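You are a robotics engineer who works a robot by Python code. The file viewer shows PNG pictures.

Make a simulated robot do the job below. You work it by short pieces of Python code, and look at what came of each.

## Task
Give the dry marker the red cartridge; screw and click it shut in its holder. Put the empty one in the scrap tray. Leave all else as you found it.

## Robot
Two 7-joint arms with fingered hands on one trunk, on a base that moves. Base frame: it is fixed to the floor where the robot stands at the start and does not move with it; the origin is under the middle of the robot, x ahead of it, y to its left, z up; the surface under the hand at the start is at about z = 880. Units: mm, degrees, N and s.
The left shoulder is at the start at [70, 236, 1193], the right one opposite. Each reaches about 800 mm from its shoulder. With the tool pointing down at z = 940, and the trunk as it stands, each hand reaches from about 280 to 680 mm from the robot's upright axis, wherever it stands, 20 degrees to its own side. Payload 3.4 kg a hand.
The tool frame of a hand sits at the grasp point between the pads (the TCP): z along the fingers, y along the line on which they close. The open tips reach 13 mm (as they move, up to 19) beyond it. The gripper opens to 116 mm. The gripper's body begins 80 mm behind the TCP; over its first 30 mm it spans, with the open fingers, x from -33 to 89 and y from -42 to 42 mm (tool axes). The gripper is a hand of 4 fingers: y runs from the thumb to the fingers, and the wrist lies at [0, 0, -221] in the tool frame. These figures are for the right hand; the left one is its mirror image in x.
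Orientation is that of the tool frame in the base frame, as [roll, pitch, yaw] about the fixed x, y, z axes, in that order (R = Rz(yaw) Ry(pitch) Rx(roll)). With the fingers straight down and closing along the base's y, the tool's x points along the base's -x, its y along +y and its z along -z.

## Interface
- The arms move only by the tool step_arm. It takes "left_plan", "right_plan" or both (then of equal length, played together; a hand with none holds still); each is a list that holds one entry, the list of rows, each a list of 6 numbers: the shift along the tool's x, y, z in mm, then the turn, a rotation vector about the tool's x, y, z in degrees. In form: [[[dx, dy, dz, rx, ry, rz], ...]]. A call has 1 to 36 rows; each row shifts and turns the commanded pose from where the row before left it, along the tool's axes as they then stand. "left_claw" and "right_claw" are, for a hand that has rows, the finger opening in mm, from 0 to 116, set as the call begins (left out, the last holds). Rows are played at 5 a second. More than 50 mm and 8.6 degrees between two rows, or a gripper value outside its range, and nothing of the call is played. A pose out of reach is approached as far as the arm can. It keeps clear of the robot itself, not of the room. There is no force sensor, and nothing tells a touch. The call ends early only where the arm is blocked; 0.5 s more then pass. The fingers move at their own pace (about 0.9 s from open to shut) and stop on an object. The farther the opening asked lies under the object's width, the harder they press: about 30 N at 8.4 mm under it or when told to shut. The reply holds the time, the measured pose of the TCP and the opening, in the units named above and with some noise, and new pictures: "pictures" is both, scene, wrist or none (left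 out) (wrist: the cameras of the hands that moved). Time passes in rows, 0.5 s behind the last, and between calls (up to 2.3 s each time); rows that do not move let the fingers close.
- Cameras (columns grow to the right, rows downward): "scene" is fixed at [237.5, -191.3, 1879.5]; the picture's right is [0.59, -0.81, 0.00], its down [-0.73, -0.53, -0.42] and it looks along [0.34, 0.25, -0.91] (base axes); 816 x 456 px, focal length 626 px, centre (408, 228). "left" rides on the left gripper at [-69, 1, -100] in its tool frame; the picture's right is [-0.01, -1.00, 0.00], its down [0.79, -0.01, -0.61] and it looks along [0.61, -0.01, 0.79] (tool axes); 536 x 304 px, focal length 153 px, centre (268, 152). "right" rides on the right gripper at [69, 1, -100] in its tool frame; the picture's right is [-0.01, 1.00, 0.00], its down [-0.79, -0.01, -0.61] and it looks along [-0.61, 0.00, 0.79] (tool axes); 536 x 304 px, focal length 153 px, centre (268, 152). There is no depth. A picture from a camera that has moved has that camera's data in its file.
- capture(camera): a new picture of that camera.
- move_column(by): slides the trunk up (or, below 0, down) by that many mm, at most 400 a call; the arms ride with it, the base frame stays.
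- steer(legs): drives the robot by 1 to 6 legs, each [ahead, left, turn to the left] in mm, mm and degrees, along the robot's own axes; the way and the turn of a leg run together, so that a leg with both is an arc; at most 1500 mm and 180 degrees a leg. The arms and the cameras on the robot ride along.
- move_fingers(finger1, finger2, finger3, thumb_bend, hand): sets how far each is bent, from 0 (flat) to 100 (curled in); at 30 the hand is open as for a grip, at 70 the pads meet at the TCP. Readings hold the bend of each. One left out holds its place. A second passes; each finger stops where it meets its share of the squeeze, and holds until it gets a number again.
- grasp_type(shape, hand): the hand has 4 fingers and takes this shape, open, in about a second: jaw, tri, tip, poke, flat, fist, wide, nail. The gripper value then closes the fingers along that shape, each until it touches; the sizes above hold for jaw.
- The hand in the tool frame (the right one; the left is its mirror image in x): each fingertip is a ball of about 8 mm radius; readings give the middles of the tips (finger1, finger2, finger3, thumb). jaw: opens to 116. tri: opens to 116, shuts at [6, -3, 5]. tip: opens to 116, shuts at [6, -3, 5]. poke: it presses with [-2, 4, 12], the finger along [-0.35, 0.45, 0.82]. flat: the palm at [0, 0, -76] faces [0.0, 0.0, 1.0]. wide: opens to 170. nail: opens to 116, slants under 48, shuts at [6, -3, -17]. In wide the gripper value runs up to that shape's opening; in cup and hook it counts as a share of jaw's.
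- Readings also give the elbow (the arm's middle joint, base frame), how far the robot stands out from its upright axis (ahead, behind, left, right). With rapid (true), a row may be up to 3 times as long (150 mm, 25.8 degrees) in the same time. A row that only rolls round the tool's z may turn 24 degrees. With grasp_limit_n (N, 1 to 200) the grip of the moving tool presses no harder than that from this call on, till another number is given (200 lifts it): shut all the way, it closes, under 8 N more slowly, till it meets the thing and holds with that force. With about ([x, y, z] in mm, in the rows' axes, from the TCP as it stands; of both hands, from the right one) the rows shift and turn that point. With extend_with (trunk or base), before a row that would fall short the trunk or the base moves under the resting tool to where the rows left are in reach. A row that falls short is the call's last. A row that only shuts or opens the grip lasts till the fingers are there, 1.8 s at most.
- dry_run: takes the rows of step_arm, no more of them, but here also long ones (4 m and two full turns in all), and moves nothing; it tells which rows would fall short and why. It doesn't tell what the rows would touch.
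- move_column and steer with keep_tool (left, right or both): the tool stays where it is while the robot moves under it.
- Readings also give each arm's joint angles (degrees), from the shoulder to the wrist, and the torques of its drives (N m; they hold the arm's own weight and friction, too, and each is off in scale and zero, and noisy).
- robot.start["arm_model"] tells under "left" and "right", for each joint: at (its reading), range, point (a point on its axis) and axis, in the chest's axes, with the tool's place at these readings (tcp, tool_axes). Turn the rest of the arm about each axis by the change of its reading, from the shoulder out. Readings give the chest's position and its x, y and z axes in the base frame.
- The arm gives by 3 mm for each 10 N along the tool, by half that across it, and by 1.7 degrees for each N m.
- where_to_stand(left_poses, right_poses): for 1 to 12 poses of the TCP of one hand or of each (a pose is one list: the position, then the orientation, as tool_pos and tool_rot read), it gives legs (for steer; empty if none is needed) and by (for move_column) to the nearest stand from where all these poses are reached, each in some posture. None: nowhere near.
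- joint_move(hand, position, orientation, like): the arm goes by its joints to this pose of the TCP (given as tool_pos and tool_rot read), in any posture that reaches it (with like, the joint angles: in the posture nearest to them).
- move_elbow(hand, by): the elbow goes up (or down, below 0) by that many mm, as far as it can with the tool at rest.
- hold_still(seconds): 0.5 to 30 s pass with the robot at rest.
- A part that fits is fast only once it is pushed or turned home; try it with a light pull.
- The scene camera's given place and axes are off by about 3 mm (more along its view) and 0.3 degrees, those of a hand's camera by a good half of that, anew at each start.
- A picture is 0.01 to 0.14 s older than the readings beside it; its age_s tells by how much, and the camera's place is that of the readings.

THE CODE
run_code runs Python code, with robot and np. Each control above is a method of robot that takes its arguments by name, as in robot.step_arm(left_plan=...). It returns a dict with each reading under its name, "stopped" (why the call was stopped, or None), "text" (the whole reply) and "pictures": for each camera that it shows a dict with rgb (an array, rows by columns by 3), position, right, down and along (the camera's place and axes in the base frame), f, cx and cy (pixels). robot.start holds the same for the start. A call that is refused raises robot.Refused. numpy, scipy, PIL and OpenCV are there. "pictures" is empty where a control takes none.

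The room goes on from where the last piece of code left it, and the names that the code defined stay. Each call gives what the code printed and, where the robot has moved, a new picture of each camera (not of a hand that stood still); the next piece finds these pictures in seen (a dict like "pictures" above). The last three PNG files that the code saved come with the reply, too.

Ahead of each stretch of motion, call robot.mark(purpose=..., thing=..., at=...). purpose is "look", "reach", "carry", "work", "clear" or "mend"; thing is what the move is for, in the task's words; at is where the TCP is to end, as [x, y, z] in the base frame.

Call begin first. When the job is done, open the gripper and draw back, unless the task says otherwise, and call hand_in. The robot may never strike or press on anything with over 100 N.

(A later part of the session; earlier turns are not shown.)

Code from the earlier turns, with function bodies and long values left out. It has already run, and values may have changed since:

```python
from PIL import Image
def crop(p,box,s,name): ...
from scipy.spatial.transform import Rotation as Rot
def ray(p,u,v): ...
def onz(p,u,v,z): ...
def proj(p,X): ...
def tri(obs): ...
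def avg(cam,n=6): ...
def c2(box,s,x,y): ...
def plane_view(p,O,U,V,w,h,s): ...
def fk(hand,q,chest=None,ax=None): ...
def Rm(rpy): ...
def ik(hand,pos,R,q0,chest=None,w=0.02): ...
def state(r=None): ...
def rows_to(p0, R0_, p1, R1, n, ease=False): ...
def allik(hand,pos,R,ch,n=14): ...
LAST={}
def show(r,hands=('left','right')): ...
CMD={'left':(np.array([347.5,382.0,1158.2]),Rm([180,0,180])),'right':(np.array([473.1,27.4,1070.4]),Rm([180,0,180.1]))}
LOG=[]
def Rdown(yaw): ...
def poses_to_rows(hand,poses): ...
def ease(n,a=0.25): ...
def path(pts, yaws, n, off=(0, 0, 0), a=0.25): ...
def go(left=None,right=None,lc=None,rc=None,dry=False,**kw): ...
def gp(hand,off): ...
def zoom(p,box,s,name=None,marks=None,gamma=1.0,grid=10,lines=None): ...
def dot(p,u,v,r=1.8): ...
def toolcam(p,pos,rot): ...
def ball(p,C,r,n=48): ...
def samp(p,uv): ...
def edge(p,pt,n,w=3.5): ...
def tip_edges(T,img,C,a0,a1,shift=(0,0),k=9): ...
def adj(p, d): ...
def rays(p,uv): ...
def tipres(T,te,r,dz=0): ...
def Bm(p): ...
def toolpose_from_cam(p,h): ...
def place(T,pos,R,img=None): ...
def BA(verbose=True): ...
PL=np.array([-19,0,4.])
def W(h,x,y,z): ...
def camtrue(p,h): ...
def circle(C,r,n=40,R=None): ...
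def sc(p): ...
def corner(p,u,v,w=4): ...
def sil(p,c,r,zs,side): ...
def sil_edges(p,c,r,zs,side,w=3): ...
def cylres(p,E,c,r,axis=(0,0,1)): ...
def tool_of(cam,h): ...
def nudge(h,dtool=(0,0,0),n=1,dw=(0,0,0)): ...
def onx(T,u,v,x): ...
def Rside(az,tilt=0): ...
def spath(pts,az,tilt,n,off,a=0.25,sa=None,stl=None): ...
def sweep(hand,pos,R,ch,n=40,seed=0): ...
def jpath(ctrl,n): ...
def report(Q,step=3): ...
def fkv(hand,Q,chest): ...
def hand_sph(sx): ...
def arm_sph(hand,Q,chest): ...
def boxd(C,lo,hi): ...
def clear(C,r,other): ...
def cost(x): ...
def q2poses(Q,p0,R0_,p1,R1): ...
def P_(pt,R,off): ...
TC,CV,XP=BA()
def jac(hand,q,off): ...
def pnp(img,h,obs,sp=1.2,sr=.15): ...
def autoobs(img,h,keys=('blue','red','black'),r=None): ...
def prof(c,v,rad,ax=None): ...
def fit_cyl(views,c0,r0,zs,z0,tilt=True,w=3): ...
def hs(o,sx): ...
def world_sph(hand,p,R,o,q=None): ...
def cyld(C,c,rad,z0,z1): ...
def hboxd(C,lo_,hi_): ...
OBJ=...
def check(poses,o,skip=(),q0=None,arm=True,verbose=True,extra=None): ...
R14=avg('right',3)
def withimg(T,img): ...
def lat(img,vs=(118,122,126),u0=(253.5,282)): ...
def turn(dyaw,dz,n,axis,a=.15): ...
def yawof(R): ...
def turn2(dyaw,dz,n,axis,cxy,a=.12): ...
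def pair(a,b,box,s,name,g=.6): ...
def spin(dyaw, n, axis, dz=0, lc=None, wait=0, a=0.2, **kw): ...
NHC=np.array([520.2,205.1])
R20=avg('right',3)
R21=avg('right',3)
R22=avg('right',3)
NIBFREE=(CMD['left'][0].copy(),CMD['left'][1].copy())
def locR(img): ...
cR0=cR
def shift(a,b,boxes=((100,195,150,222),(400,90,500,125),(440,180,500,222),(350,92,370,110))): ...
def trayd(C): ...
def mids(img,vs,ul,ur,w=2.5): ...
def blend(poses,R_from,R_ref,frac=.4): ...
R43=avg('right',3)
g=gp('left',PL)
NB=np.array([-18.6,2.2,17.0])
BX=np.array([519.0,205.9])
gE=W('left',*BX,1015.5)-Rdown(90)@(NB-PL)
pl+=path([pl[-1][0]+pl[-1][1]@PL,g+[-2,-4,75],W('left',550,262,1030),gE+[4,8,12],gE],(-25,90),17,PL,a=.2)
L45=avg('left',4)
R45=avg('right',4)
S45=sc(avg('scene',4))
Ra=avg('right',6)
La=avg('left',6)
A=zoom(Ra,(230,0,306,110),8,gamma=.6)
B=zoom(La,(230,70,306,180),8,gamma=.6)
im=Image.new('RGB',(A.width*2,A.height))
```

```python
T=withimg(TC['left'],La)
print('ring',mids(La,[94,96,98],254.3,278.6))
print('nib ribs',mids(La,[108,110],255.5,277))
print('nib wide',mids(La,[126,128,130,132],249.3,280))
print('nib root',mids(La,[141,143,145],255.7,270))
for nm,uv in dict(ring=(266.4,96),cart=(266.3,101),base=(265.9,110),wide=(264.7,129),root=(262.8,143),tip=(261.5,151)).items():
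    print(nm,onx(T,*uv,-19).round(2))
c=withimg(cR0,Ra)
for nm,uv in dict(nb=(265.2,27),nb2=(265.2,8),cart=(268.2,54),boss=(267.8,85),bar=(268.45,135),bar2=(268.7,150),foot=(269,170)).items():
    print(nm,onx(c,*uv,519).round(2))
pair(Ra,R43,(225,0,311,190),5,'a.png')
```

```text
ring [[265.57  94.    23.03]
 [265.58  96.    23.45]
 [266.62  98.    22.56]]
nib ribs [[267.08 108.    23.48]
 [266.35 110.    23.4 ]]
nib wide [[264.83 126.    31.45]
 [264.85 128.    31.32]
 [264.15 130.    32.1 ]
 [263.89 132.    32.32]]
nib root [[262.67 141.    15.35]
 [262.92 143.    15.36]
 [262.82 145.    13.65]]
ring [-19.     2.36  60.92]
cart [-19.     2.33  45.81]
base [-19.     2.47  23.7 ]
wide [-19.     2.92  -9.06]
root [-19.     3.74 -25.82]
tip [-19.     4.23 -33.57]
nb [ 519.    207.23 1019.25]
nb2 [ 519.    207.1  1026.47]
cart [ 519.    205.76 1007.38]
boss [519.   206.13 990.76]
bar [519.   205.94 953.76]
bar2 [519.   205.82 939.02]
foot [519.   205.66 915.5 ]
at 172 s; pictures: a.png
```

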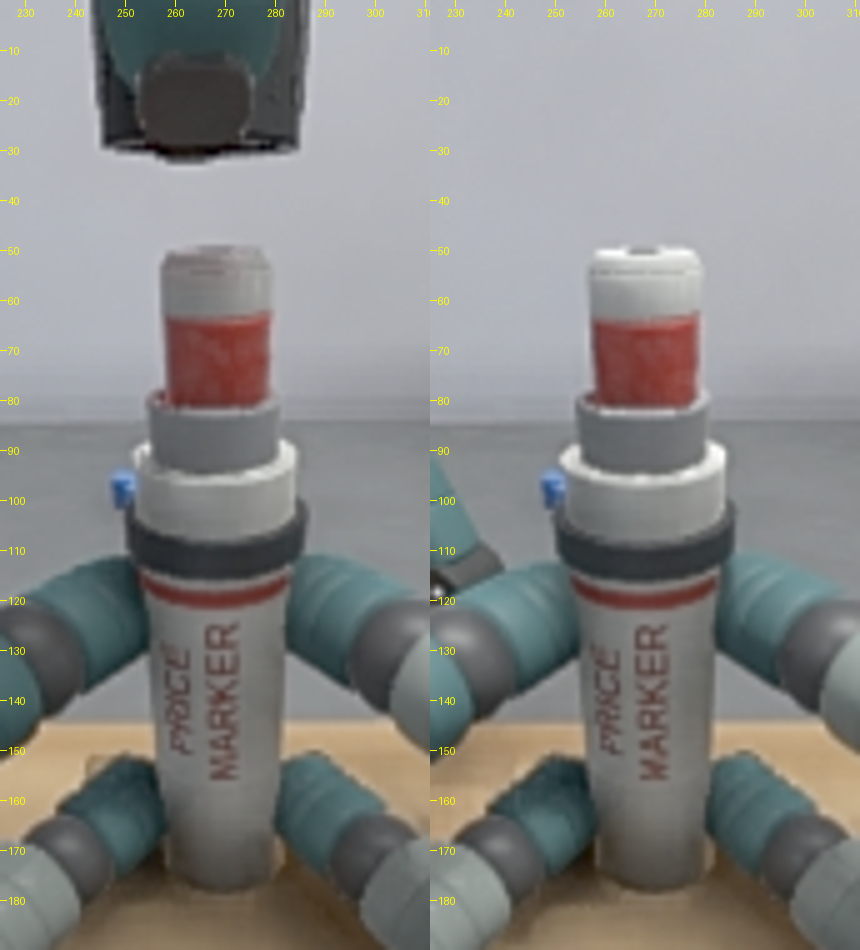

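```python
print('base near edge z',onx(c,265,28.3,519-10.3)[2], 'far edge',onx(c,248,30,519+4)[2])
NB=np.array([-18.6,2.3,15.5])
p0,Ra0=CMD['left'];b0=p0+Ra0@NB
ps=[]
for s in ease(7):
    s1=min(1,s*3)
    R=Rot.from_rotvec(np.radians([0,-2.8*s1,0])).as_matrix()@Ra0
    ps.append((b0+np.array([0.1,-1.2,0])*s1+[0,0,-20*s]-R@NB,R))
robot.mark(purpose='carry',thing='nib holder onto the marker barrel',at=[float(x) for x in ps[-1][0]])
r=go(ps)
R46=avg('right',5);L46=avg('left',5)
A=zoom(R46,(225,0,311,130),6,gamma=.6);B=zoom(L46,(225,60,311,190),6,gamma=.6)
im=Image.new('RGB',(A.width*2,A.height));im.paste(A,(0,0));im.paste(B,(A.width,0));im.save('a.png')
```

```text
base near edge z 1018.5310707825953 far edge 1018.1500226067527
t 173.9 stopped None
left [515.0, 223.6, 1013.1] [177.3, 0.0, 89.9] gap 11.1 tri q [69.3, 21.3, -77.9, 84.3, 67.9, -90.8, 60.2] elbow [331.0, 472.2, 1231.0]
    tips [[-19.4, 15.5, 4.2], [18.7, 3.9, 3.9], [19.3, -4.9, 4.4], [-19.3, -11.6, 2.6]] bend [64.0, 72.0, 71.0, 65.0] tq [11.77, 0.42, 6.52, 1.37, 0.04, 0.03, 0.01]
base [9.4, 162.4, 0.4] chest [13.3, 165.1, 1321.7]
    left cmd [ 517.65  223.   1010.97] meas-cmd [-2.65  0.6   2.13] [ 0.   0.1 -0.1]
at 174 s; pictures: scene, left, a.png
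```

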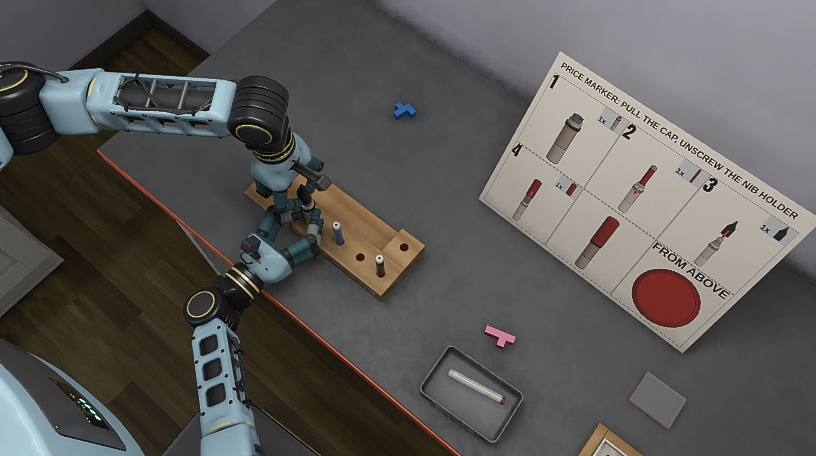

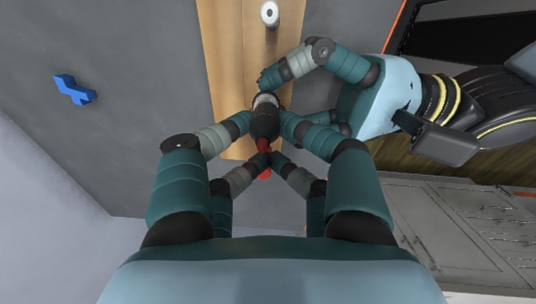

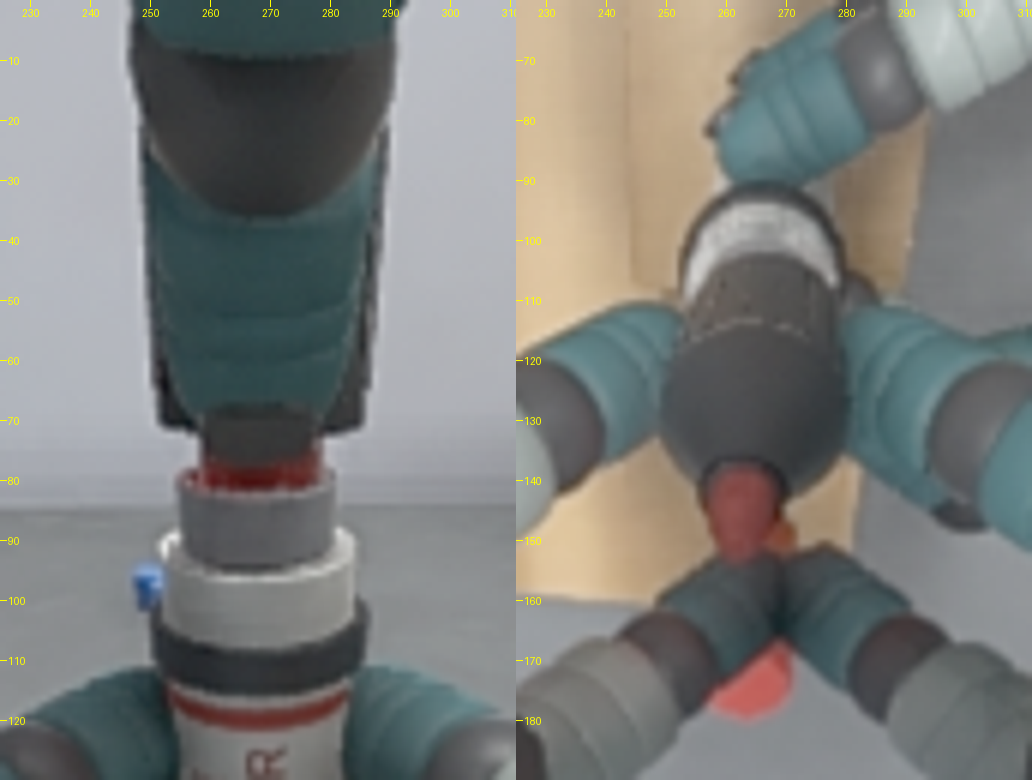

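```python
c=withimg(cR0,R46)
print('base',mids(R46,[62,66,69],251,285.6))
for uu in (254,256,281,283):
    e,_=edge(R46,(uu,72),(0,1),3);print(uu,e,onx(c,*e,519-6).round(2))
print(NIBFREE)
for nm in ['R16','R17','R18','R20','R21','R22']:
    print(nm, nm in globals())
ims=[zoom(x,(232,30,304,125),4,gamma=.6) for x in (R14,R20,R21,R22,R46)]
im=Image.new('RGB',(ims[0].width*5,ims[0].height))
for i,x in enumerate(ims): im.paste(x,(i*x.width,0))
im.save('a.png')
for l in LOG:
    if 60<l[1]<105: print(l)
```

```text
base [[268.5   62.    36.81]
 [268.45  66.    34.8 ]
 [268.5   69.    34.71]]
254 [254.   71.8] [513.   214.19 999.51]
256 [256.  72.] [513.   213.06 999.39]
281 [281.    72.71] [513.   198.8  998.78]
283 [283.  72.] [513.   197.66 999.12]
(array([ 538.86,  208.83, 1013.1 ]), array([[ 0.99,  0.14,  0.  ],
       [ 0.14, -0.99, -0.  ],
       [-0.  ,  0.  , -1.  ]]))
R16 True
R17 True
R18 True
R20 True
R21 True
R22 True
('left', 61.0, array([ 508.05,  190.3 , 1003.8 ]), array([-0.75, -0.9 , -0.8 ]), array([0.05, 0.22, 0.3 ]))
('left', 64.3, array([ 534.15,  192.03, 1004.4 ]), array([-1.75, -1.23,  0.1 ]), array([-0.28, -0.01,  0.5 ]))
('left', 71.3, array([ 502.08,  198.73, 1006.2 ]), array([-0.28,  0.17,  0.5 ]), array([0.04, 0.22, 0.3 ]))
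('left', 72.4, array([ 502.08,  198.73, 1006.2 ]), array([-0.48, -0.23,  0.9 ]), array([0.19, 0.05, 0.2 ]))
('left', 78.4, array([ 508.08,  190.44, 1006.2 ]), array([-0.78, -0.44,  2.3 ]), array([-0.16,  0.28, -0.1 ]))
('left', 80.1, array([ 508.08,  190.44, 1006.2 ]), array([-0.48, -0.24,  2.4 ]), array([ 0.06,  0.22, -0.1 ]))
('left', 87.0, array([ 502.21,  198.83, 1009.4 ]), array([-0.81, -0.13,  0.2 ]), array([-0.12,  0.07,  0.1 ]))
('left', 88.1, array([ 502.21,  198.83, 1012.4 ]), array([-0.11,  0.17, -1.7 ]), array([-0.17,  0.26,  0.  ]))
('left', 89.8, array([ 502.21,  198.83, 1012.4 ]), array([-1.61, -0.73,  1.  ]), array([-0.12,  0.07,  0.  ]))
('left', 95.8, array([ 508.08,  190.44, 1008.4 ]), array([-1.18,  0.76,  0.6 ]), array([0.06, 0.22, 0.2 ]))
('left', 97.5, array([ 508.08,  190.44, 1008.4 ]), array([-1.08,  0.86, -0.1 ]), array([0.06, 0.22, 0.1 ]))
('left', 101.1, array([ 539.24,  205.84, 1012.9 ]), array([-1.84, -0.94, -0.5 ]), array([-0.2 ,  0.11, -0.1 ]))
at 174 s; pictures: a.png
```

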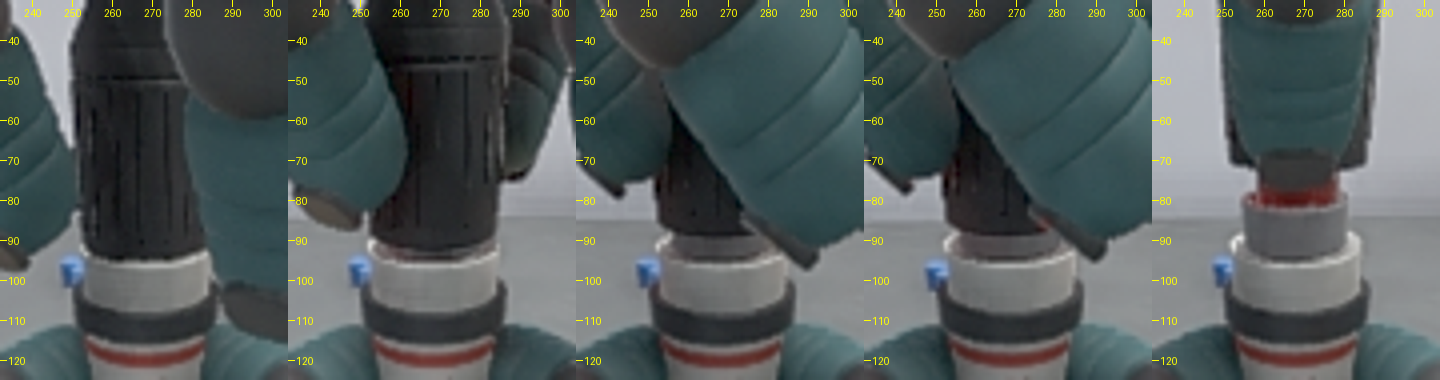

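```python
ps=nudge('left',n=3,dw=(0.1,0.3,-6.8))
robot.mark(purpose='carry',thing='nib holder onto the marker barrel',at=[float(x) for x in ps[-1][0]])
r=go(ps)
R47=avg('right',5);L47=avg('left',5)
c=withimg(cR0,R47)
for uu in (255,256,281,282):
    e,_=edge(R47,(uu,83),(0,1),4);print(uu,e,onx(c,*e,519-6).round(2))
A=zoom(R47,(225,0,311,130),6,gamma=.6);B=zoom(L47,(225,60,311,190),6,gamma=.6)
im=Image.new('RGB',(A.width*2,A.height));im.paste(A,(0,0));im.paste(B,(A.width,0));im.save('a.png')
print(r['right_joint torques'])
```

```text
t 174.9 stopped None
left [515.3, 224.7, 1005.2] [177.2, 0.0, 89.9] gap 11.1 tri q [68.7, 21.1, -78.2, 83.8, 67.2, -90.1, 60.1] elbow [326.4, 474.7, 1229.5]
    tips [[-19.4, 15.5, 4.2], [18.7, 3.9, 3.9], [19.3, -4.9, 4.4], [-19.3, -11.6, 2.6]] bend [65.0, 72.0, 71.0, 65.0] tq [10.37, -0.74, 6.03, 2.27, 0.65, 0.14, -0.07]
base [9.4, 162.4, 0.4] chest [13.5, 165.0, 1321.7]
    left cmd [ 517.75  223.3  1004.17] meas-cmd [-2.45  1.4   1.03] [-0.  -0.  -0.1]
255 [255.   83.6] [513.   214.   993.23]
256 [256.    83.86] [513.   213.42 993.07]
281 [281.    83.91] [513.   198.53 992.74]
282 [282.    83.45] [513.   197.94 992.98]
[6.09, -7.44, -0.92, 4.39, -0.97, -0.13, -0.07]
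at 175 s; pictures: scene, right, left, a.png
```

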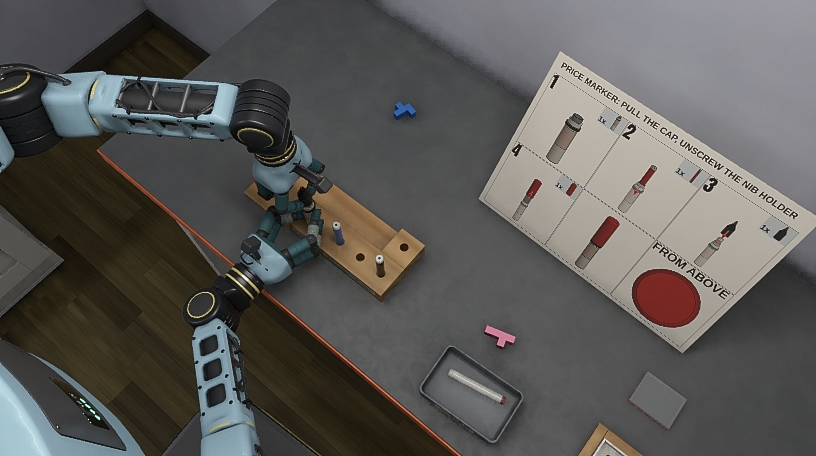

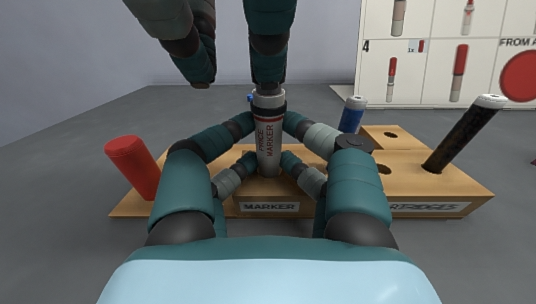

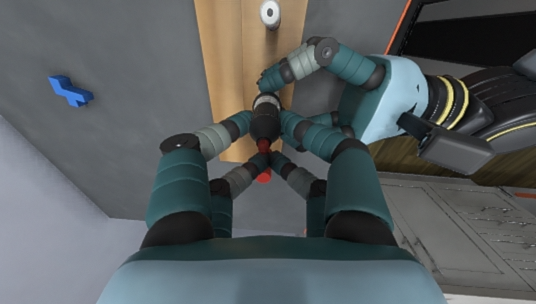

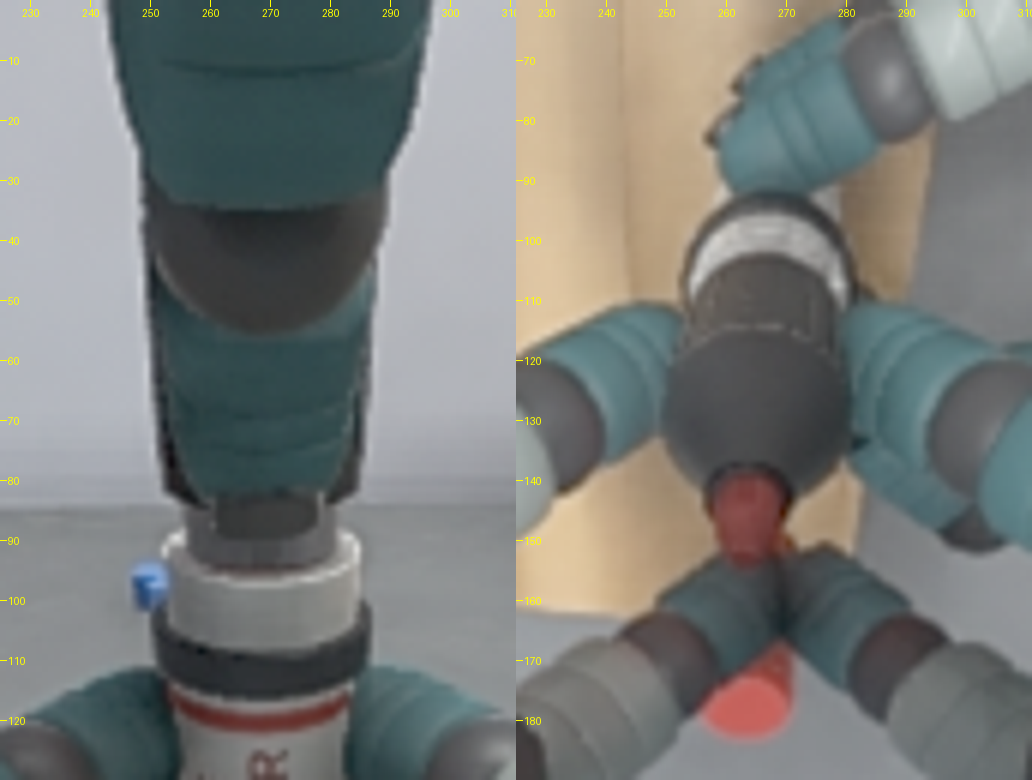

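```python
BAX=np.array([-0.008,0.003,1.]);BAX/=np.linalg.norm(BAX)
def turn3(dyaw,dz,n,axis,cxy,a=.12,ax=None):
    ax=BAX if ax is None else ax
    p0,R0_=CMD['left'];c=p0+R0_@axis;out=[];e=np.r_[np.array(cxy)-c[:2],0]
    for s in ease(n,a):
        R=Rot.from_rotvec(ax*np.radians(dyaw*s)).as_matrix()@R0_;out.append((c+[0,0,dz*s]+e*min(1,s*6)-R@axis,R))
    return out
AX=np.array([-18.8,2.4,4.])
print(gp('left',AX),NHC)
ps=turn3(-228,-1.3,22,AX,(520.2,204.8))
go(ps,dry=True)
check(ps,14,skip=('marker',));
```

```text
[ 520.34  204.5  1000.29] [520.2 205.1]
left_plan 22 max step 3.8 11.4
every row is in reach
left fingertips at the last pose, as now bent (base frame): [[509.0, 217.0, 1001.0], [489.0, 182.0, 1000.0], [495.0, 176.0, 1000.0], [528.0, 196.0, 1001.0]]
{'ik_err': (-0.0, 7), 'H': (14.1, 18), 'blue': (11.9, 18), 'black': (92.0, 21), 'cap': (75.8, 2), 'block': (74.8, 21), 'plate': (105.3, 21), 'table': (110.8, 21), 'tray': (266.5, 21)} q end [  78.   14.  -91.   76.   80.  -85. -166.]
at 175 s; pictures: scene
```

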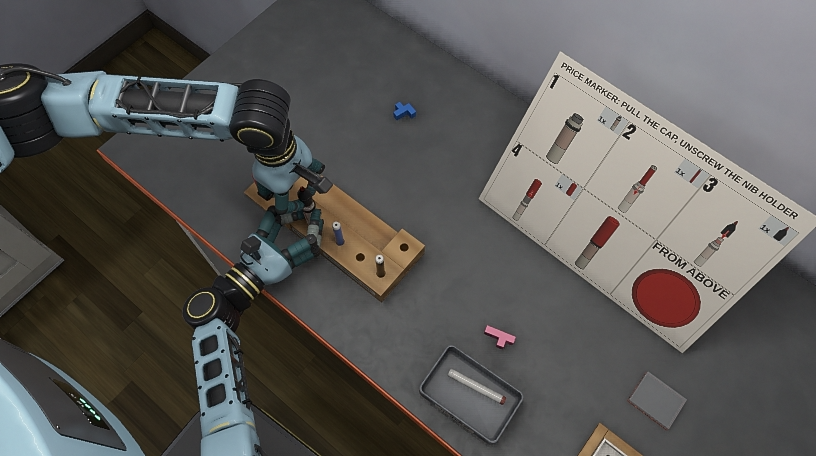

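```python
robot.mark(purpose='work',thing='screw the nib holder onto the marker',at=[float(x) for x in ps[-1][0]])
r=go(ps,rapid=True)
print(r['right_joint torques'])
R48=avg('right',5);L48=avg('left',5)
A=zoom(R48,(225,0,311,170),5,gamma=.6);B=zoom(L48,(225,30,311,200),5,gamma=.6)
im=Image.new('RGB',(A.width*2,A.height));im.paste(A,(0,0));im.paste(B,(A.width,0));im.save('a.png')
```

```text
t 179.9 stopped None
left [506.3, 191.6, 1004.7] [178.3, -0.1, -138.1] gap 10.9 tri q [78.5, 14.4, -90.7, 76.8, 80.2, -85.6, -165.3] elbow [344.9, 439.6, 1263.9]
    tips [[-19.2, 16.1, 3.3], [18.7, 3.9, 3.9], [19.3, -4.9, 4.4], [-18.1, -13.9, 3.2]] bend [65.0, 72.0, 71.0, 65.0] tq [11.47, 1.75, 5.82, 0.27, -0.15, -0.32, -0.05]
base [9.4, 162.4, 0.4] chest [12.9, 164.8, 1320.1]
    left cmd [ 507.92  190.34 1002.89] meas-cmd [-1.62  1.26  1.81] [-0.26 -0.02 -0.1 ]
[5.63, -7.01, -0.8, 4.81, -0.81, 0.86, 0.04]
at 180 s; pictures: scene, right, left, a.png
```

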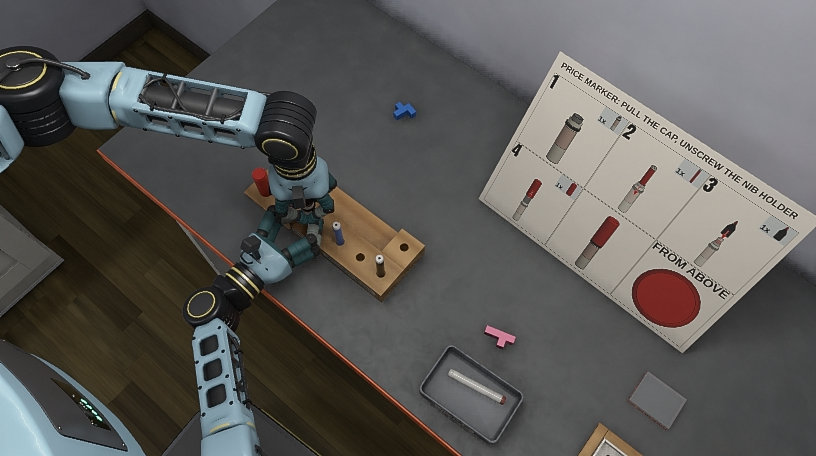

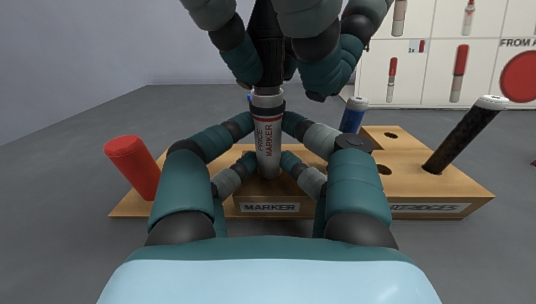

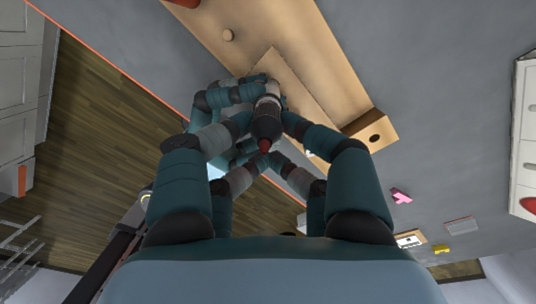

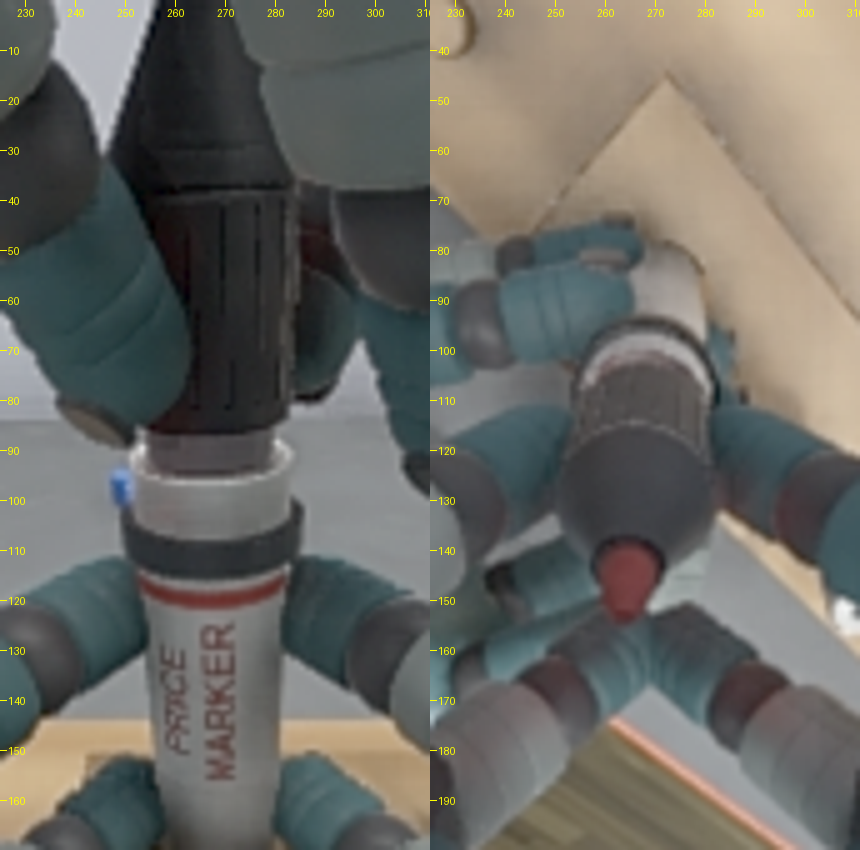

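```python
RB=Rot.from_rotvec(np.cross([0,0,1.],BAX)).as_matrix()
def back(y0,y1,z1,n,cxy,ax1=np.array([-19,1.0,4.]),a=.15):
    p0,R0_=CMD['left'];c=p0+R0_@ax1
    Rend=RB@Rdown(y1);c1=np.array([cxy[0],cxy[1],z1+(Rend@ax1)[2]])
    d=Rot.from_matrix(R0_@(RB@Rdown(y0)).T).as_rotvec();d_t=(RB@Rdown(y0)).T@d;out=[]
    for s in ease(n,a):
        R=RB@Rdown(y0+(y1-y0)*s)@Rot.from_rotvec(d_t*max(0,1-s*2.5)).as_matrix()
        out.append((c+(c1-c)*min(1,s*2.5)-R@ax1,R))
    return out
NHC=(520.2,204.7)
pb=back(-138,199,1006.5,28,NHC)
go([CMD['left']]+pb,dry=True)
check(pb,36,skip=('marker',));
```

```text
left_plan 29 max step 4.5 13.6
every row is in reach
left fingertips at the last pose, as now bent (base frame): [[514.0, 220.0, 1005.0], [482.0, 196.0, 1004.0], [485.0, 188.0, 1004.0], [523.0, 193.0, 1005.0]]
{'ik_err': (-0.0, 14), 'H': (15.0, 3), 'blue': (9.0, 0), 'black': (87.9, 0), 'cap': (74.3, 15), 'block': (74.6, 0), 'plate': (105.1, 0), 'table': (110.6, 0), 'tray': (261.8, 0)} q end [  59.   14.  -65.   82.   57. -100.  167.]
at 180 s; pictures: scene
```

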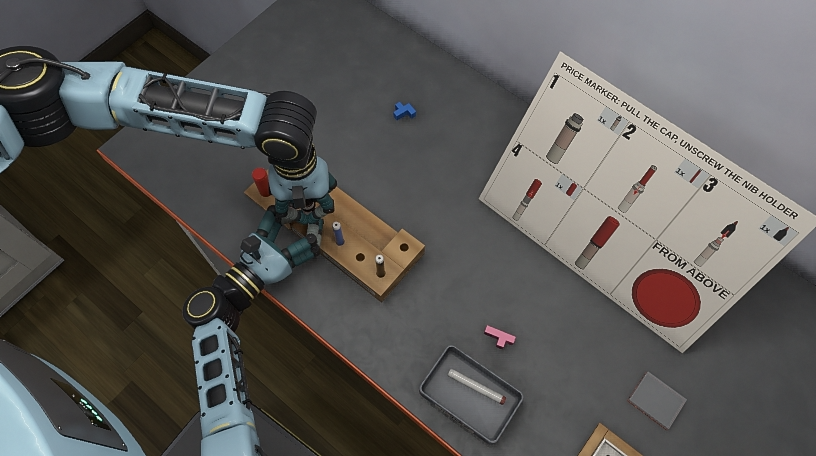

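```python
robot.mark(purpose='reach',thing='nib holder, new grip for the next turn',at=[float(x) for x in pb[-1][0]])
r=go([CMD['left']]+pb,lc=36,rapid=True)
R49=avg('right',5);L49=avg('left',5)
print('lat',lat(L49))
A=zoom(R49,(225,0,311,170),5,gamma=.6);B=zoom(L49,(225,30,311,200),5,gamma=.6)
im=Image.new('RGB',(A.width*2,A.height));im.paste(A,(0,0));im.paste(B,(A.width,0));im.save('a.png')
```

```text
t 187.2 stopped None
left [500.9, 199.0, 1007.7] [-179.7, 0.3, -160.8] gap 35.5 tri q [61.2, 15.0, -68.1, 82.4, 59.9, -98.1, 168.6] elbow [320.5, 447.8, 1204.7]
    tips [[-18.6, 26.8, 5.0], [19.0, 26.0, 5.4], [18.6, -25.0, 3.4], [-19.2, -26.3, 4.5]] bend [57.0, 58.0, 58.0, 58.0] tq [11.89, -0.68, 6.21, 1.91, 0.1, -0.12, -0.07]
base [9.4, 162.4, 0.4] chest [12.3, 165.3, 1321.1]
    left cmd [ 502.53  197.58 1006.5 ] meas-cmd [-1.63  1.42  1.2 ] [-0.01  0.08  0.2 ]
lat [0.92 1.55 0.54]
at 187 s; pictures: scene, right, left, a.png
```

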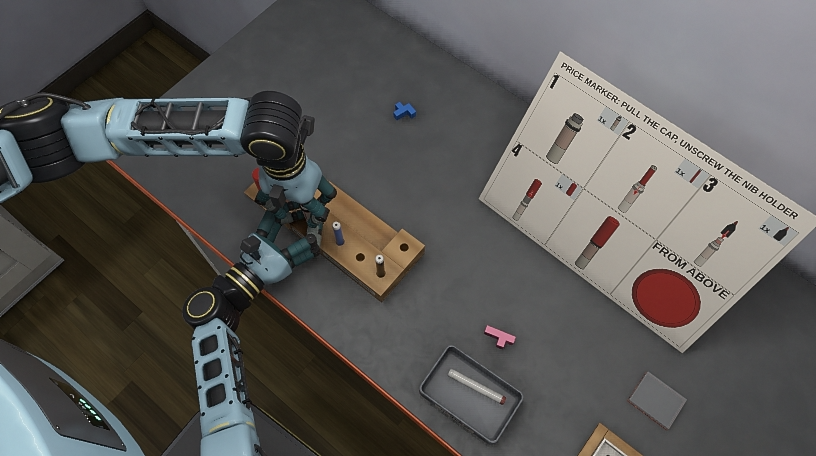

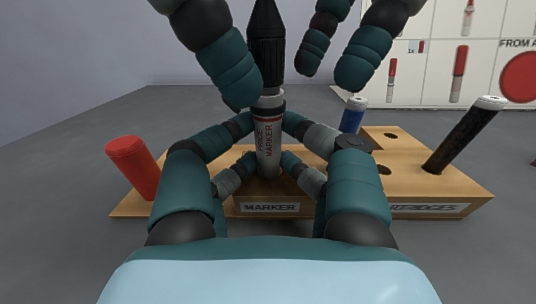

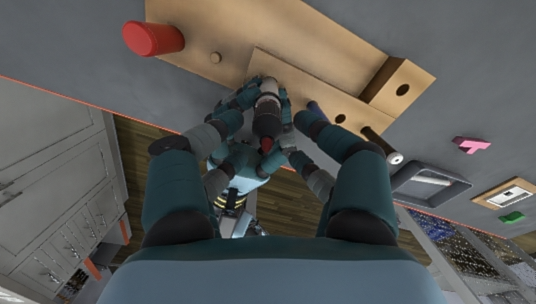

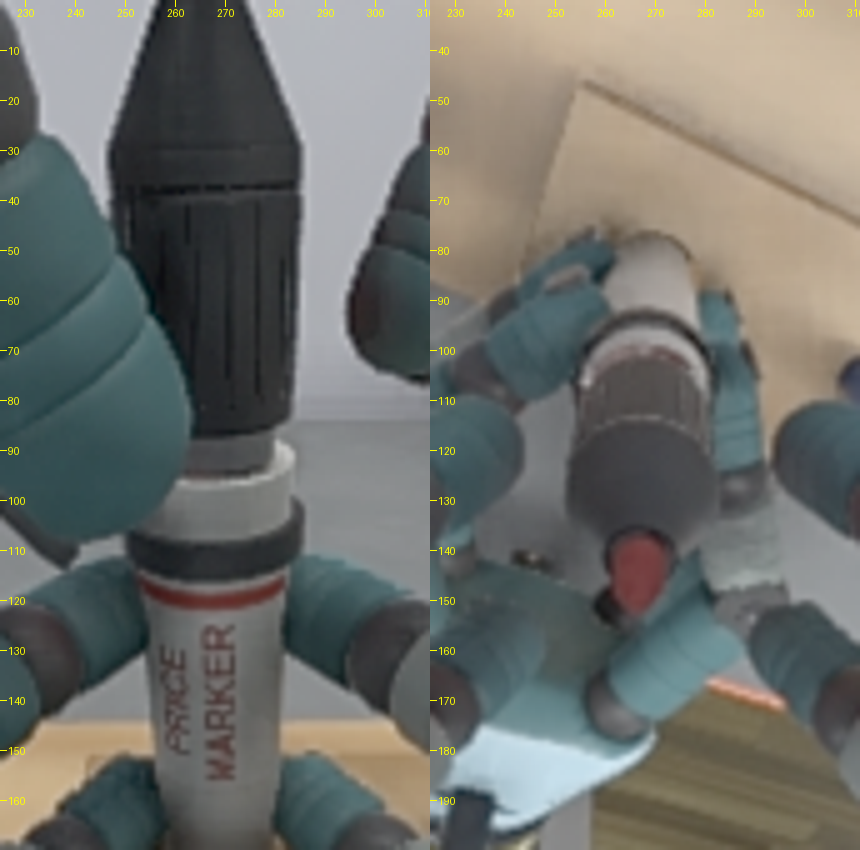

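```python
AX=np.array([-19,1.2,4.])
ps=turn3(-340,-2.1,31,AX,NHC)
robot.mark(purpose='work',thing='screw the nib holder onto the marker',at=[float(x) for x in ps[-1][0]])
r=go([CMD['left']],lc=0)
r=go(ps,rapid=True)
print(r['right_joint torques'])
R50=avg('right',5);L50=avg('left',5)
ims=[zoom(x,(225,0,311,170),5,gamma=.6) for x in (R48,R50)]+[zoom(L50,(225,30,311,200),5,gamma=.6)]
im=Image.new('RGB',(ims[0].width*3,ims[0].height))
for i,x in enumerate(ims): im.paste(x,(i*x.width,0))
im.save('a.png')
```

```text
t 188.7 stopped None
left [501.4, 198.7, 1007.9] [-179.7, 0.3, -160.9] gap 14.5 tri q [61.2, 14.9, -68.1, 82.2, 59.9, -98.1, 168.5] elbow [320.5, 447.8, 1204.7]
    tips [[-19.5, 19.4, 5.3], [18.9, 7.8, 5.2], [18.7, -10.7, 4.1], [-18.8, -17.3, 3.6]] bend [63.0, 70.0, 69.0, 63.0] tq [12.09, -0.66, 6.34, 2.63, 0.1, -0.06, -0.05]
base [9.4, 162.4, 0.4] chest [12.3, 165.3, 1321.1]
    left cmd [ 502.53  197.58 1006.5 ] meas-cmd [-1.13  1.12  1.4 ] [-0.01  0.08  0.1 ]
t 195.5 stopped None
left [506.1, 192.8, 1006.3] [-179.5, 0.3, -141.2] gap 12.7 tri q [78.3, 16.6, -91.4, 80.1, 79.3, -83.1, -167.0] elbow [344.1, 452.2, 1266.8]
    tips [[-18.5, 15.3, 3.8], [18.8, 2.9, 2.7], [19.1, -7.7, 2.9], [-18.2, -13.0, 2.8]] bend [65.0, 73.0, 71.0, 64.0] tq [13.01, 0.8, 6.62, 0.64, -0.09, -0.25, -0.07]
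base [9.4, 162.4, 0.4] chest [12.7, 164.5, 1322.5]
    left cmd [ 506.16  191.82 1004.45] meas-cmd [-0.06  0.98  1.85] [-0.03 -0.09 -0.2 ]
[4.41, -6.14, -0.7, 4.31, -0.44, 0.59, 0.13]
at 195 s; pictures: scene, left, a.png
```

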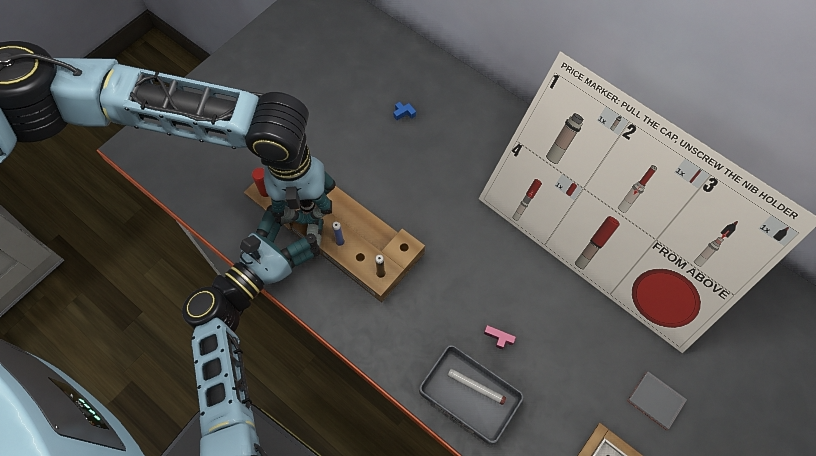

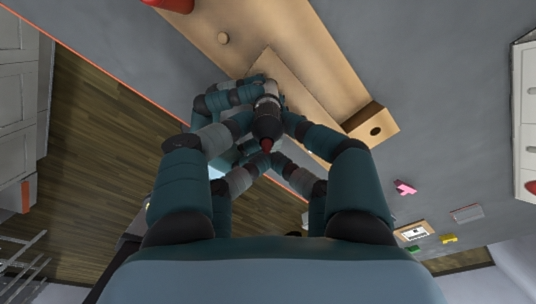

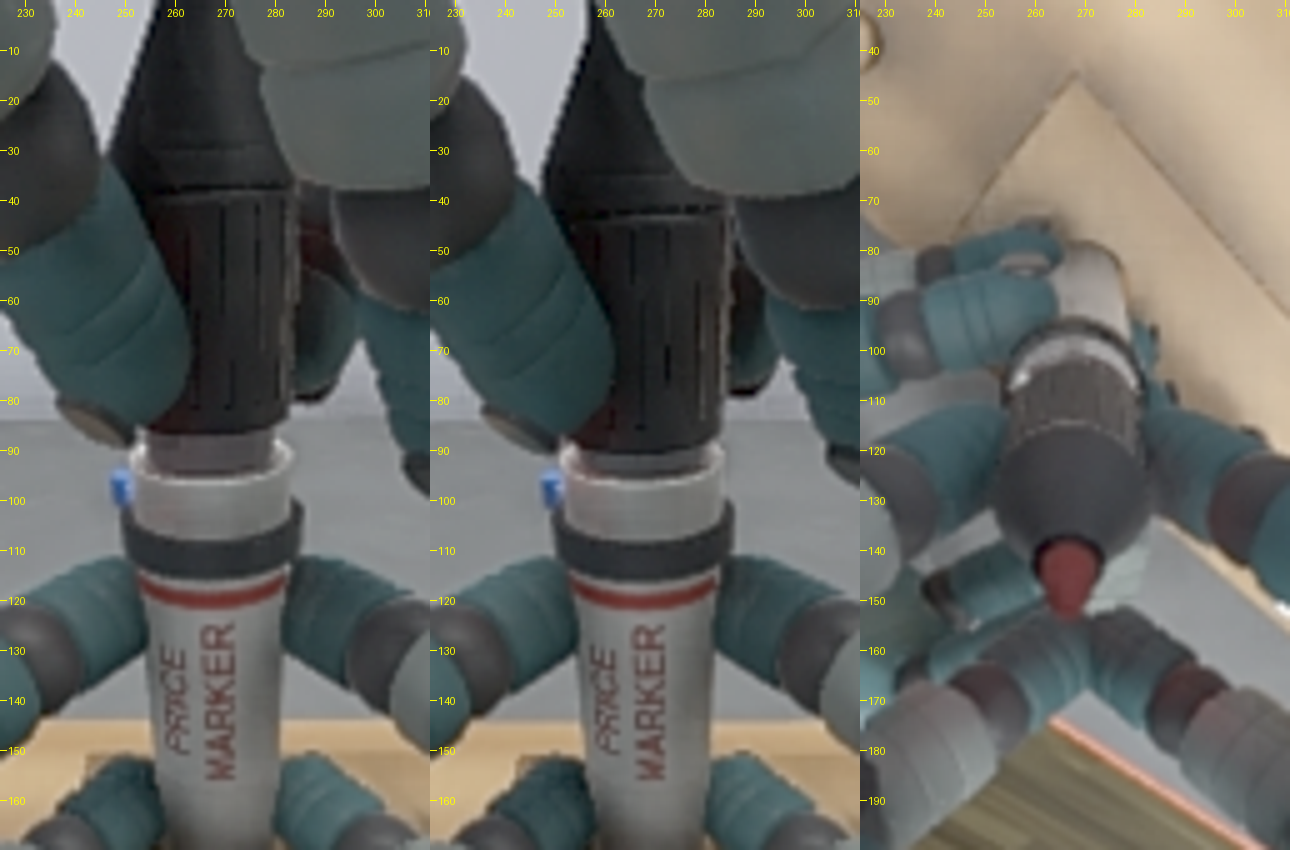

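```python
pb=back(-141,199,1005.3,28,NHC)
robot.mark(purpose='reach',thing='nib holder, new grip for the next turn',at=[float(x) for x in pb[-1][0]])
r=go([CMD['left']]+pb,lc=36,rapid=True)
L51=avg('left',3);lt=lat(L51);print('lat',lt)
assert abs(np.median(lt)-1)<2.5
ps=turn3(-340,-2.1,31,AX,NHC)
robot.mark(purpose='work',thing='screw the nib holder onto the marker',at=[float(x) for x in ps[-1][0]])
r=go([CMD['left']],lc=0)
r=go(ps,rapid=True)
print(r['right_joint torques'])
R52=avg('right',5);L52=avg('left',5)
ims=[zoom(x,(225,0,311,170),5,gamma=.6) for x in (R50,R52,R14)]
im=Image.new('RGB',(ims[0].width*3,ims[0].height))
for i,x in enumerate(ims): im.paste(x,(i*x.width,0))
im.save('a.png')
```

```text
t 202.7 stopped None
left [501.6, 198.5, 1006.9] [-179.8, 0.0, -160.9] gap 36.7 tri q [60.8, 14.8, -67.7, 82.0, 59.5, -98.2, 168.1] elbow [319.2, 444.4, 1199.8]
    tips [[-19.3, 26.5, 4.1], [19.2, 26.2, 4.1], [18.8, -25.3, 4.3], [-17.9, -26.0, 4.5]] bend [57.0, 58.0, 58.0, 58.0] tq [11.52, -0.43, 6.2, 2.84, 0.05, -0.2, 0.0]
base [9.4, 162.4, 0.4] chest [12.5, 164.6, 1319.8]
    left cmd [ 502.53  197.58 1005.3 ] meas-cmd [-0.93  0.92  1.6 ] [-0.02  0.39  0.1 ]
lat [0.5  0.71 0.67]
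t 204.4 stopped None
left [501.5, 198.6, 1007.2] [-179.7, 0.2, -161.0] gap 11.3 tri q [60.8, 14.9, -67.7, 82.0, 59.5, -98.2, 168.0] elbow [319.2, 444.4, 1199.8]
    tips [[-19.3, 19.7, 5.6], [19.1, 7.3, 5.0], [18.0, -8.2, 5.4], [-17.5, -16.8, 4.6]] bend [62.0, 70.0, 70.0, 64.0] tq [11.61, -0.38, 6.09, 2.41, 0.12, -0.2, -0.02]
base [9.4, 162.4, 0.4] chest [12.5, 164.6, 1319.8]
    left cmd [ 502.53  197.58 1005.3 ] meas-cmd [-1.03  1.02  1.9 ] [-0.05  0.17 -0.  ]
t 211.6 stopped None
left [504.5, 192.5, 1003.8] [-179.6, 0.3, -141.3] gap 10.6 tri q [78.3, 16.4, -91.4, 79.8, 79.3, -83.0, -167.2] elbow [344.9, 453.5, 1264.6]
    tips [[-19.4, 15.8, 4.2], [18.8, 3.3, 4.5], [19.6, -4.8, 3.9], [-18.5, -12.8, 3.8]] bend [65.0, 72.0, 72.0, 65.0] tq [13.2, -0.27, 7.53, -0.06, -0.12, -0.11, -0.13]
base [9.4, 162.4, 0.4] chest [13.6, 165.1, 1321.7]
    left cmd [ 506.16  191.82 1003.25] meas-cmd [-1.66  0.68  0.55] [ 0.05 -0.03 -0.3 ]
[4.8, -6.06, -0.58, 3.75, -0.36, 0.21, -0.01]
at 212 s; pictures: scene, right, a.png
```

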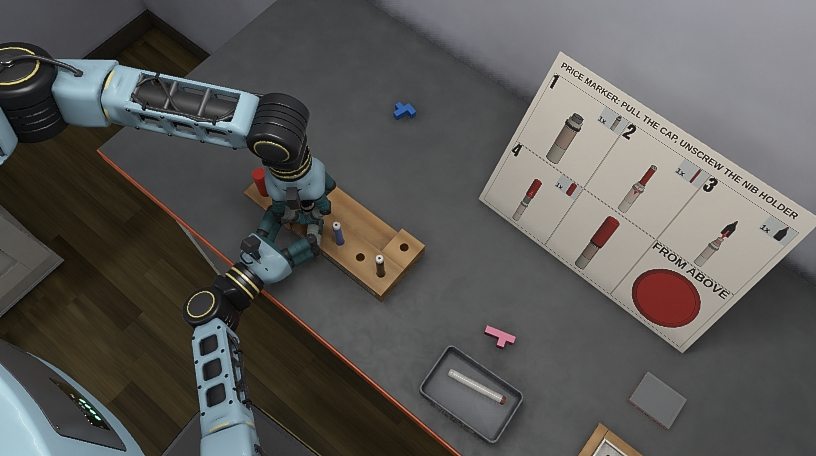

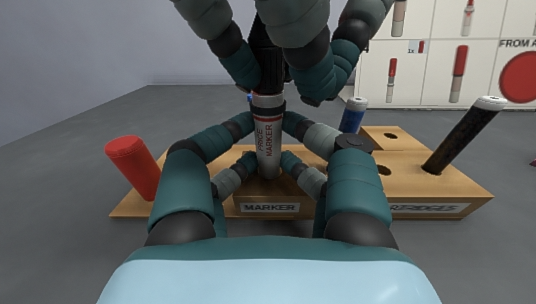

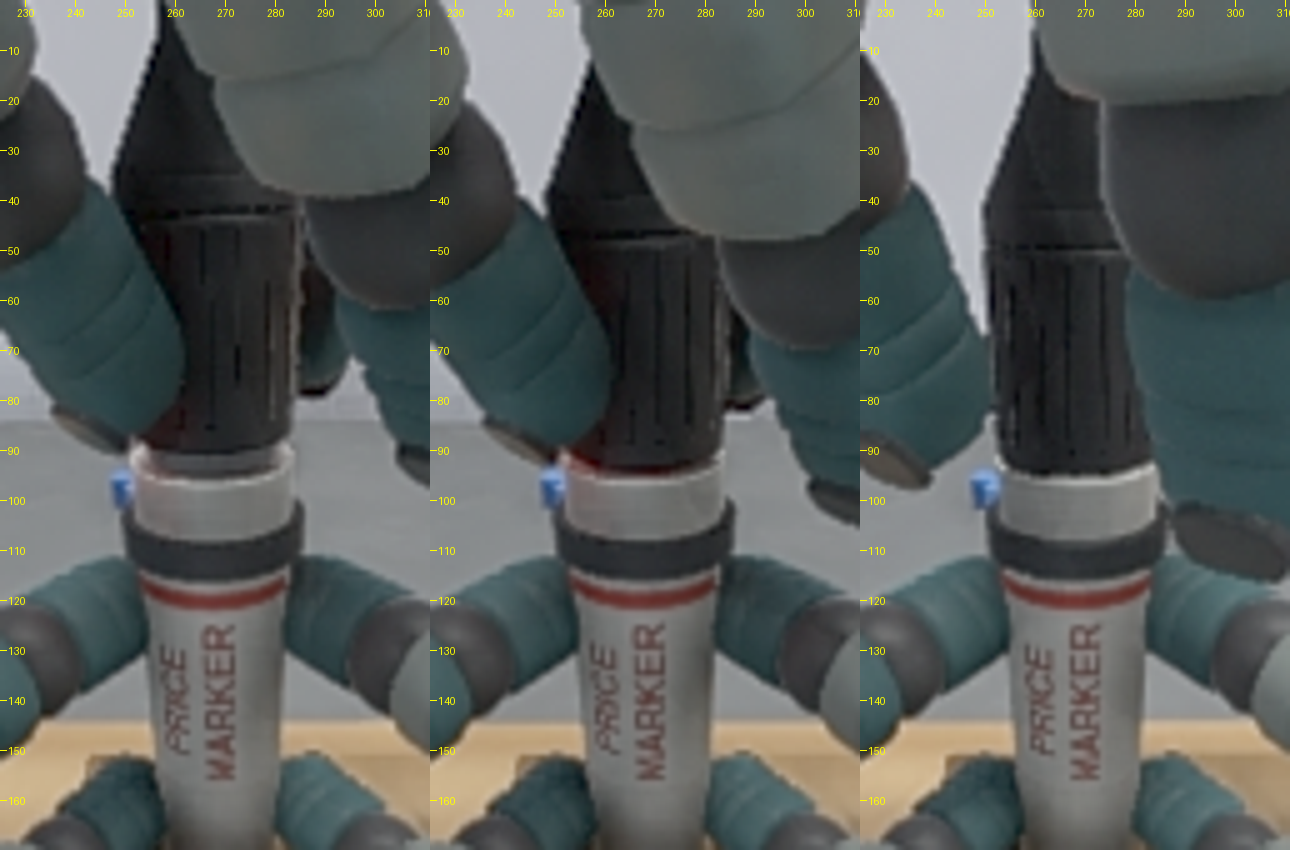

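```python
pb=back(-141,199,1004.2,28,NHC)
robot.mark(purpose='reach',thing='nib holder, new grip for the last turn',at=[float(x) for x in pb[-1][0]])
r=go([CMD['left']]+pb,lc=36,rapid=True)
L53=avg('left',3);R53=avg('right',5);lt=lat(L53);print('lat',lt)
assert abs(np.median(lt)-1)<2.5
def turn_steps(steps,dz,axis,cxy):
    p0,R0_=CMD['left'];c=p0+R0_@axis;out=[];e=np.r_[np.array(cxy)-c[:2],0];cs=np.cumsum(steps)
    for a in cs:
        s=a/cs[-1];R=Rot.from_rotvec(BAX*np.radians(a)).as_matrix()@R0_;out.append((c+[0,0,dz*s]+e*min(1,s*6)-R@axis,R))
    return out
steps=-np.array([4,8,11,12,12,12,12,12,12,12,12,11,10,9,8,7,6,5,4,3.])
print(steps.sum())
ps=turn_steps(steps,-1.2,AX,NHC)
robot.mark(purpose='work',thing='screw the nib holder tight',at=[float(x) for x in ps[-1][0]])
r=go([CMD['left']],lc=0)
r=go(ps,rapid=True)
print(r['right_joint torques'])
R54=avg('right',5);L54=avg('left',5)
ims=[zoom(x,(225,0,311,170),5,gamma=.6) for x in (R53,R54,R14)]
im=Image.new('RGB',(ims[0].width*3,ims[0].height))
for i,x in enumerate(ims): im.paste(x,(i*x.width,0))
im.save('a.png')
```

```text
t 218.8 stopped None
left [499.4, 198.5, 1005.9] [-179.9, 0.3, -161.0] gap 35.5 tri q [60.9, 15.0, -68.4, 82.2, 59.6, -97.7, 168.5] elbow [320.7, 444.8, 1200.3]
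    tips [[-19.4, 26.1, 5.7], [18.8, 26.3, 4.1], [19.1, -25.4, 5.3], [-18.7, -25.9, 4.9]] bend [58.0, 58.0, 58.0, 58.0] tq [12.23, -0.42, 5.77, 2.46, 0.06, -0.16, -0.05]
base [9.4, 162.4, 0.4] chest [11.7, 164.8, 1322.1]
    left cmd [ 502.53  197.58 1004.2 ] meas-cmd [-3.13  0.92  1.7 ] [0.17 0.14 0.  ]
lat [0.25 0.6  0.39]
-182.0
t 220.3 stopped None
left [499.3, 198.7, 1005.8] [-179.9, 0.4, -161.0] gap 12.4 tri q [60.9, 15.0, -68.5, 82.2, 59.5, -97.7, 168.4] elbow [320.7, 444.8, 1200.3]
    tips [[-19.4, 17.7, 4.8], [19.1, 11.2, 4.5], [19.2, -8.1, 5.7], [-17.8, -17.8, 4.8]] bend [63.0, 67.0, 70.0, 64.0] tq [11.82, -0.73, 6.36, 2.38, 0.11, -0.07, -0.03]
base [9.4, 162.4, 0.4] chest [11.7, 164.9, 1322.1]
    left cmd [ 502.53  197.58 1004.2 ] meas-cmd [-3.23  1.12  1.6 ] [0.21 0.05 0.  ]
t 224.9 stopped None
left [534.9, 212.7, 1003.5] [179.8, -0.1, 17.1] gap 12.5 tri q [73.1, 15.5, -82.7, 72.3, 73.4, -87.3, -17.0] elbow [338.2, 445.4, 1247.9]
    tips [[-18.9, 15.7, 4.1], [18.6, 8.6, 2.8], [19.9, -2.8, 2.2], [-18.8, -13.7, 3.0]] bend [65.0, 71.0, 73.0, 64.0] tq [13.53, -1.09, 6.56, 1.4, 0.47, -0.68, -0.25]
base [9.4, 162.4, 0.4] chest [12.9, 165.9, 1321.9]
    left cmd [ 537.99  211.41 1003.24] meas-cmd [-3.09  1.29  0.26] [0.01 0.3  0.1 ]
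[4.61, -5.3, -0.32, 4.01, -0.12, 0.07, 0.09]
at 225 s; pictures: scene, right, left, a.png
```

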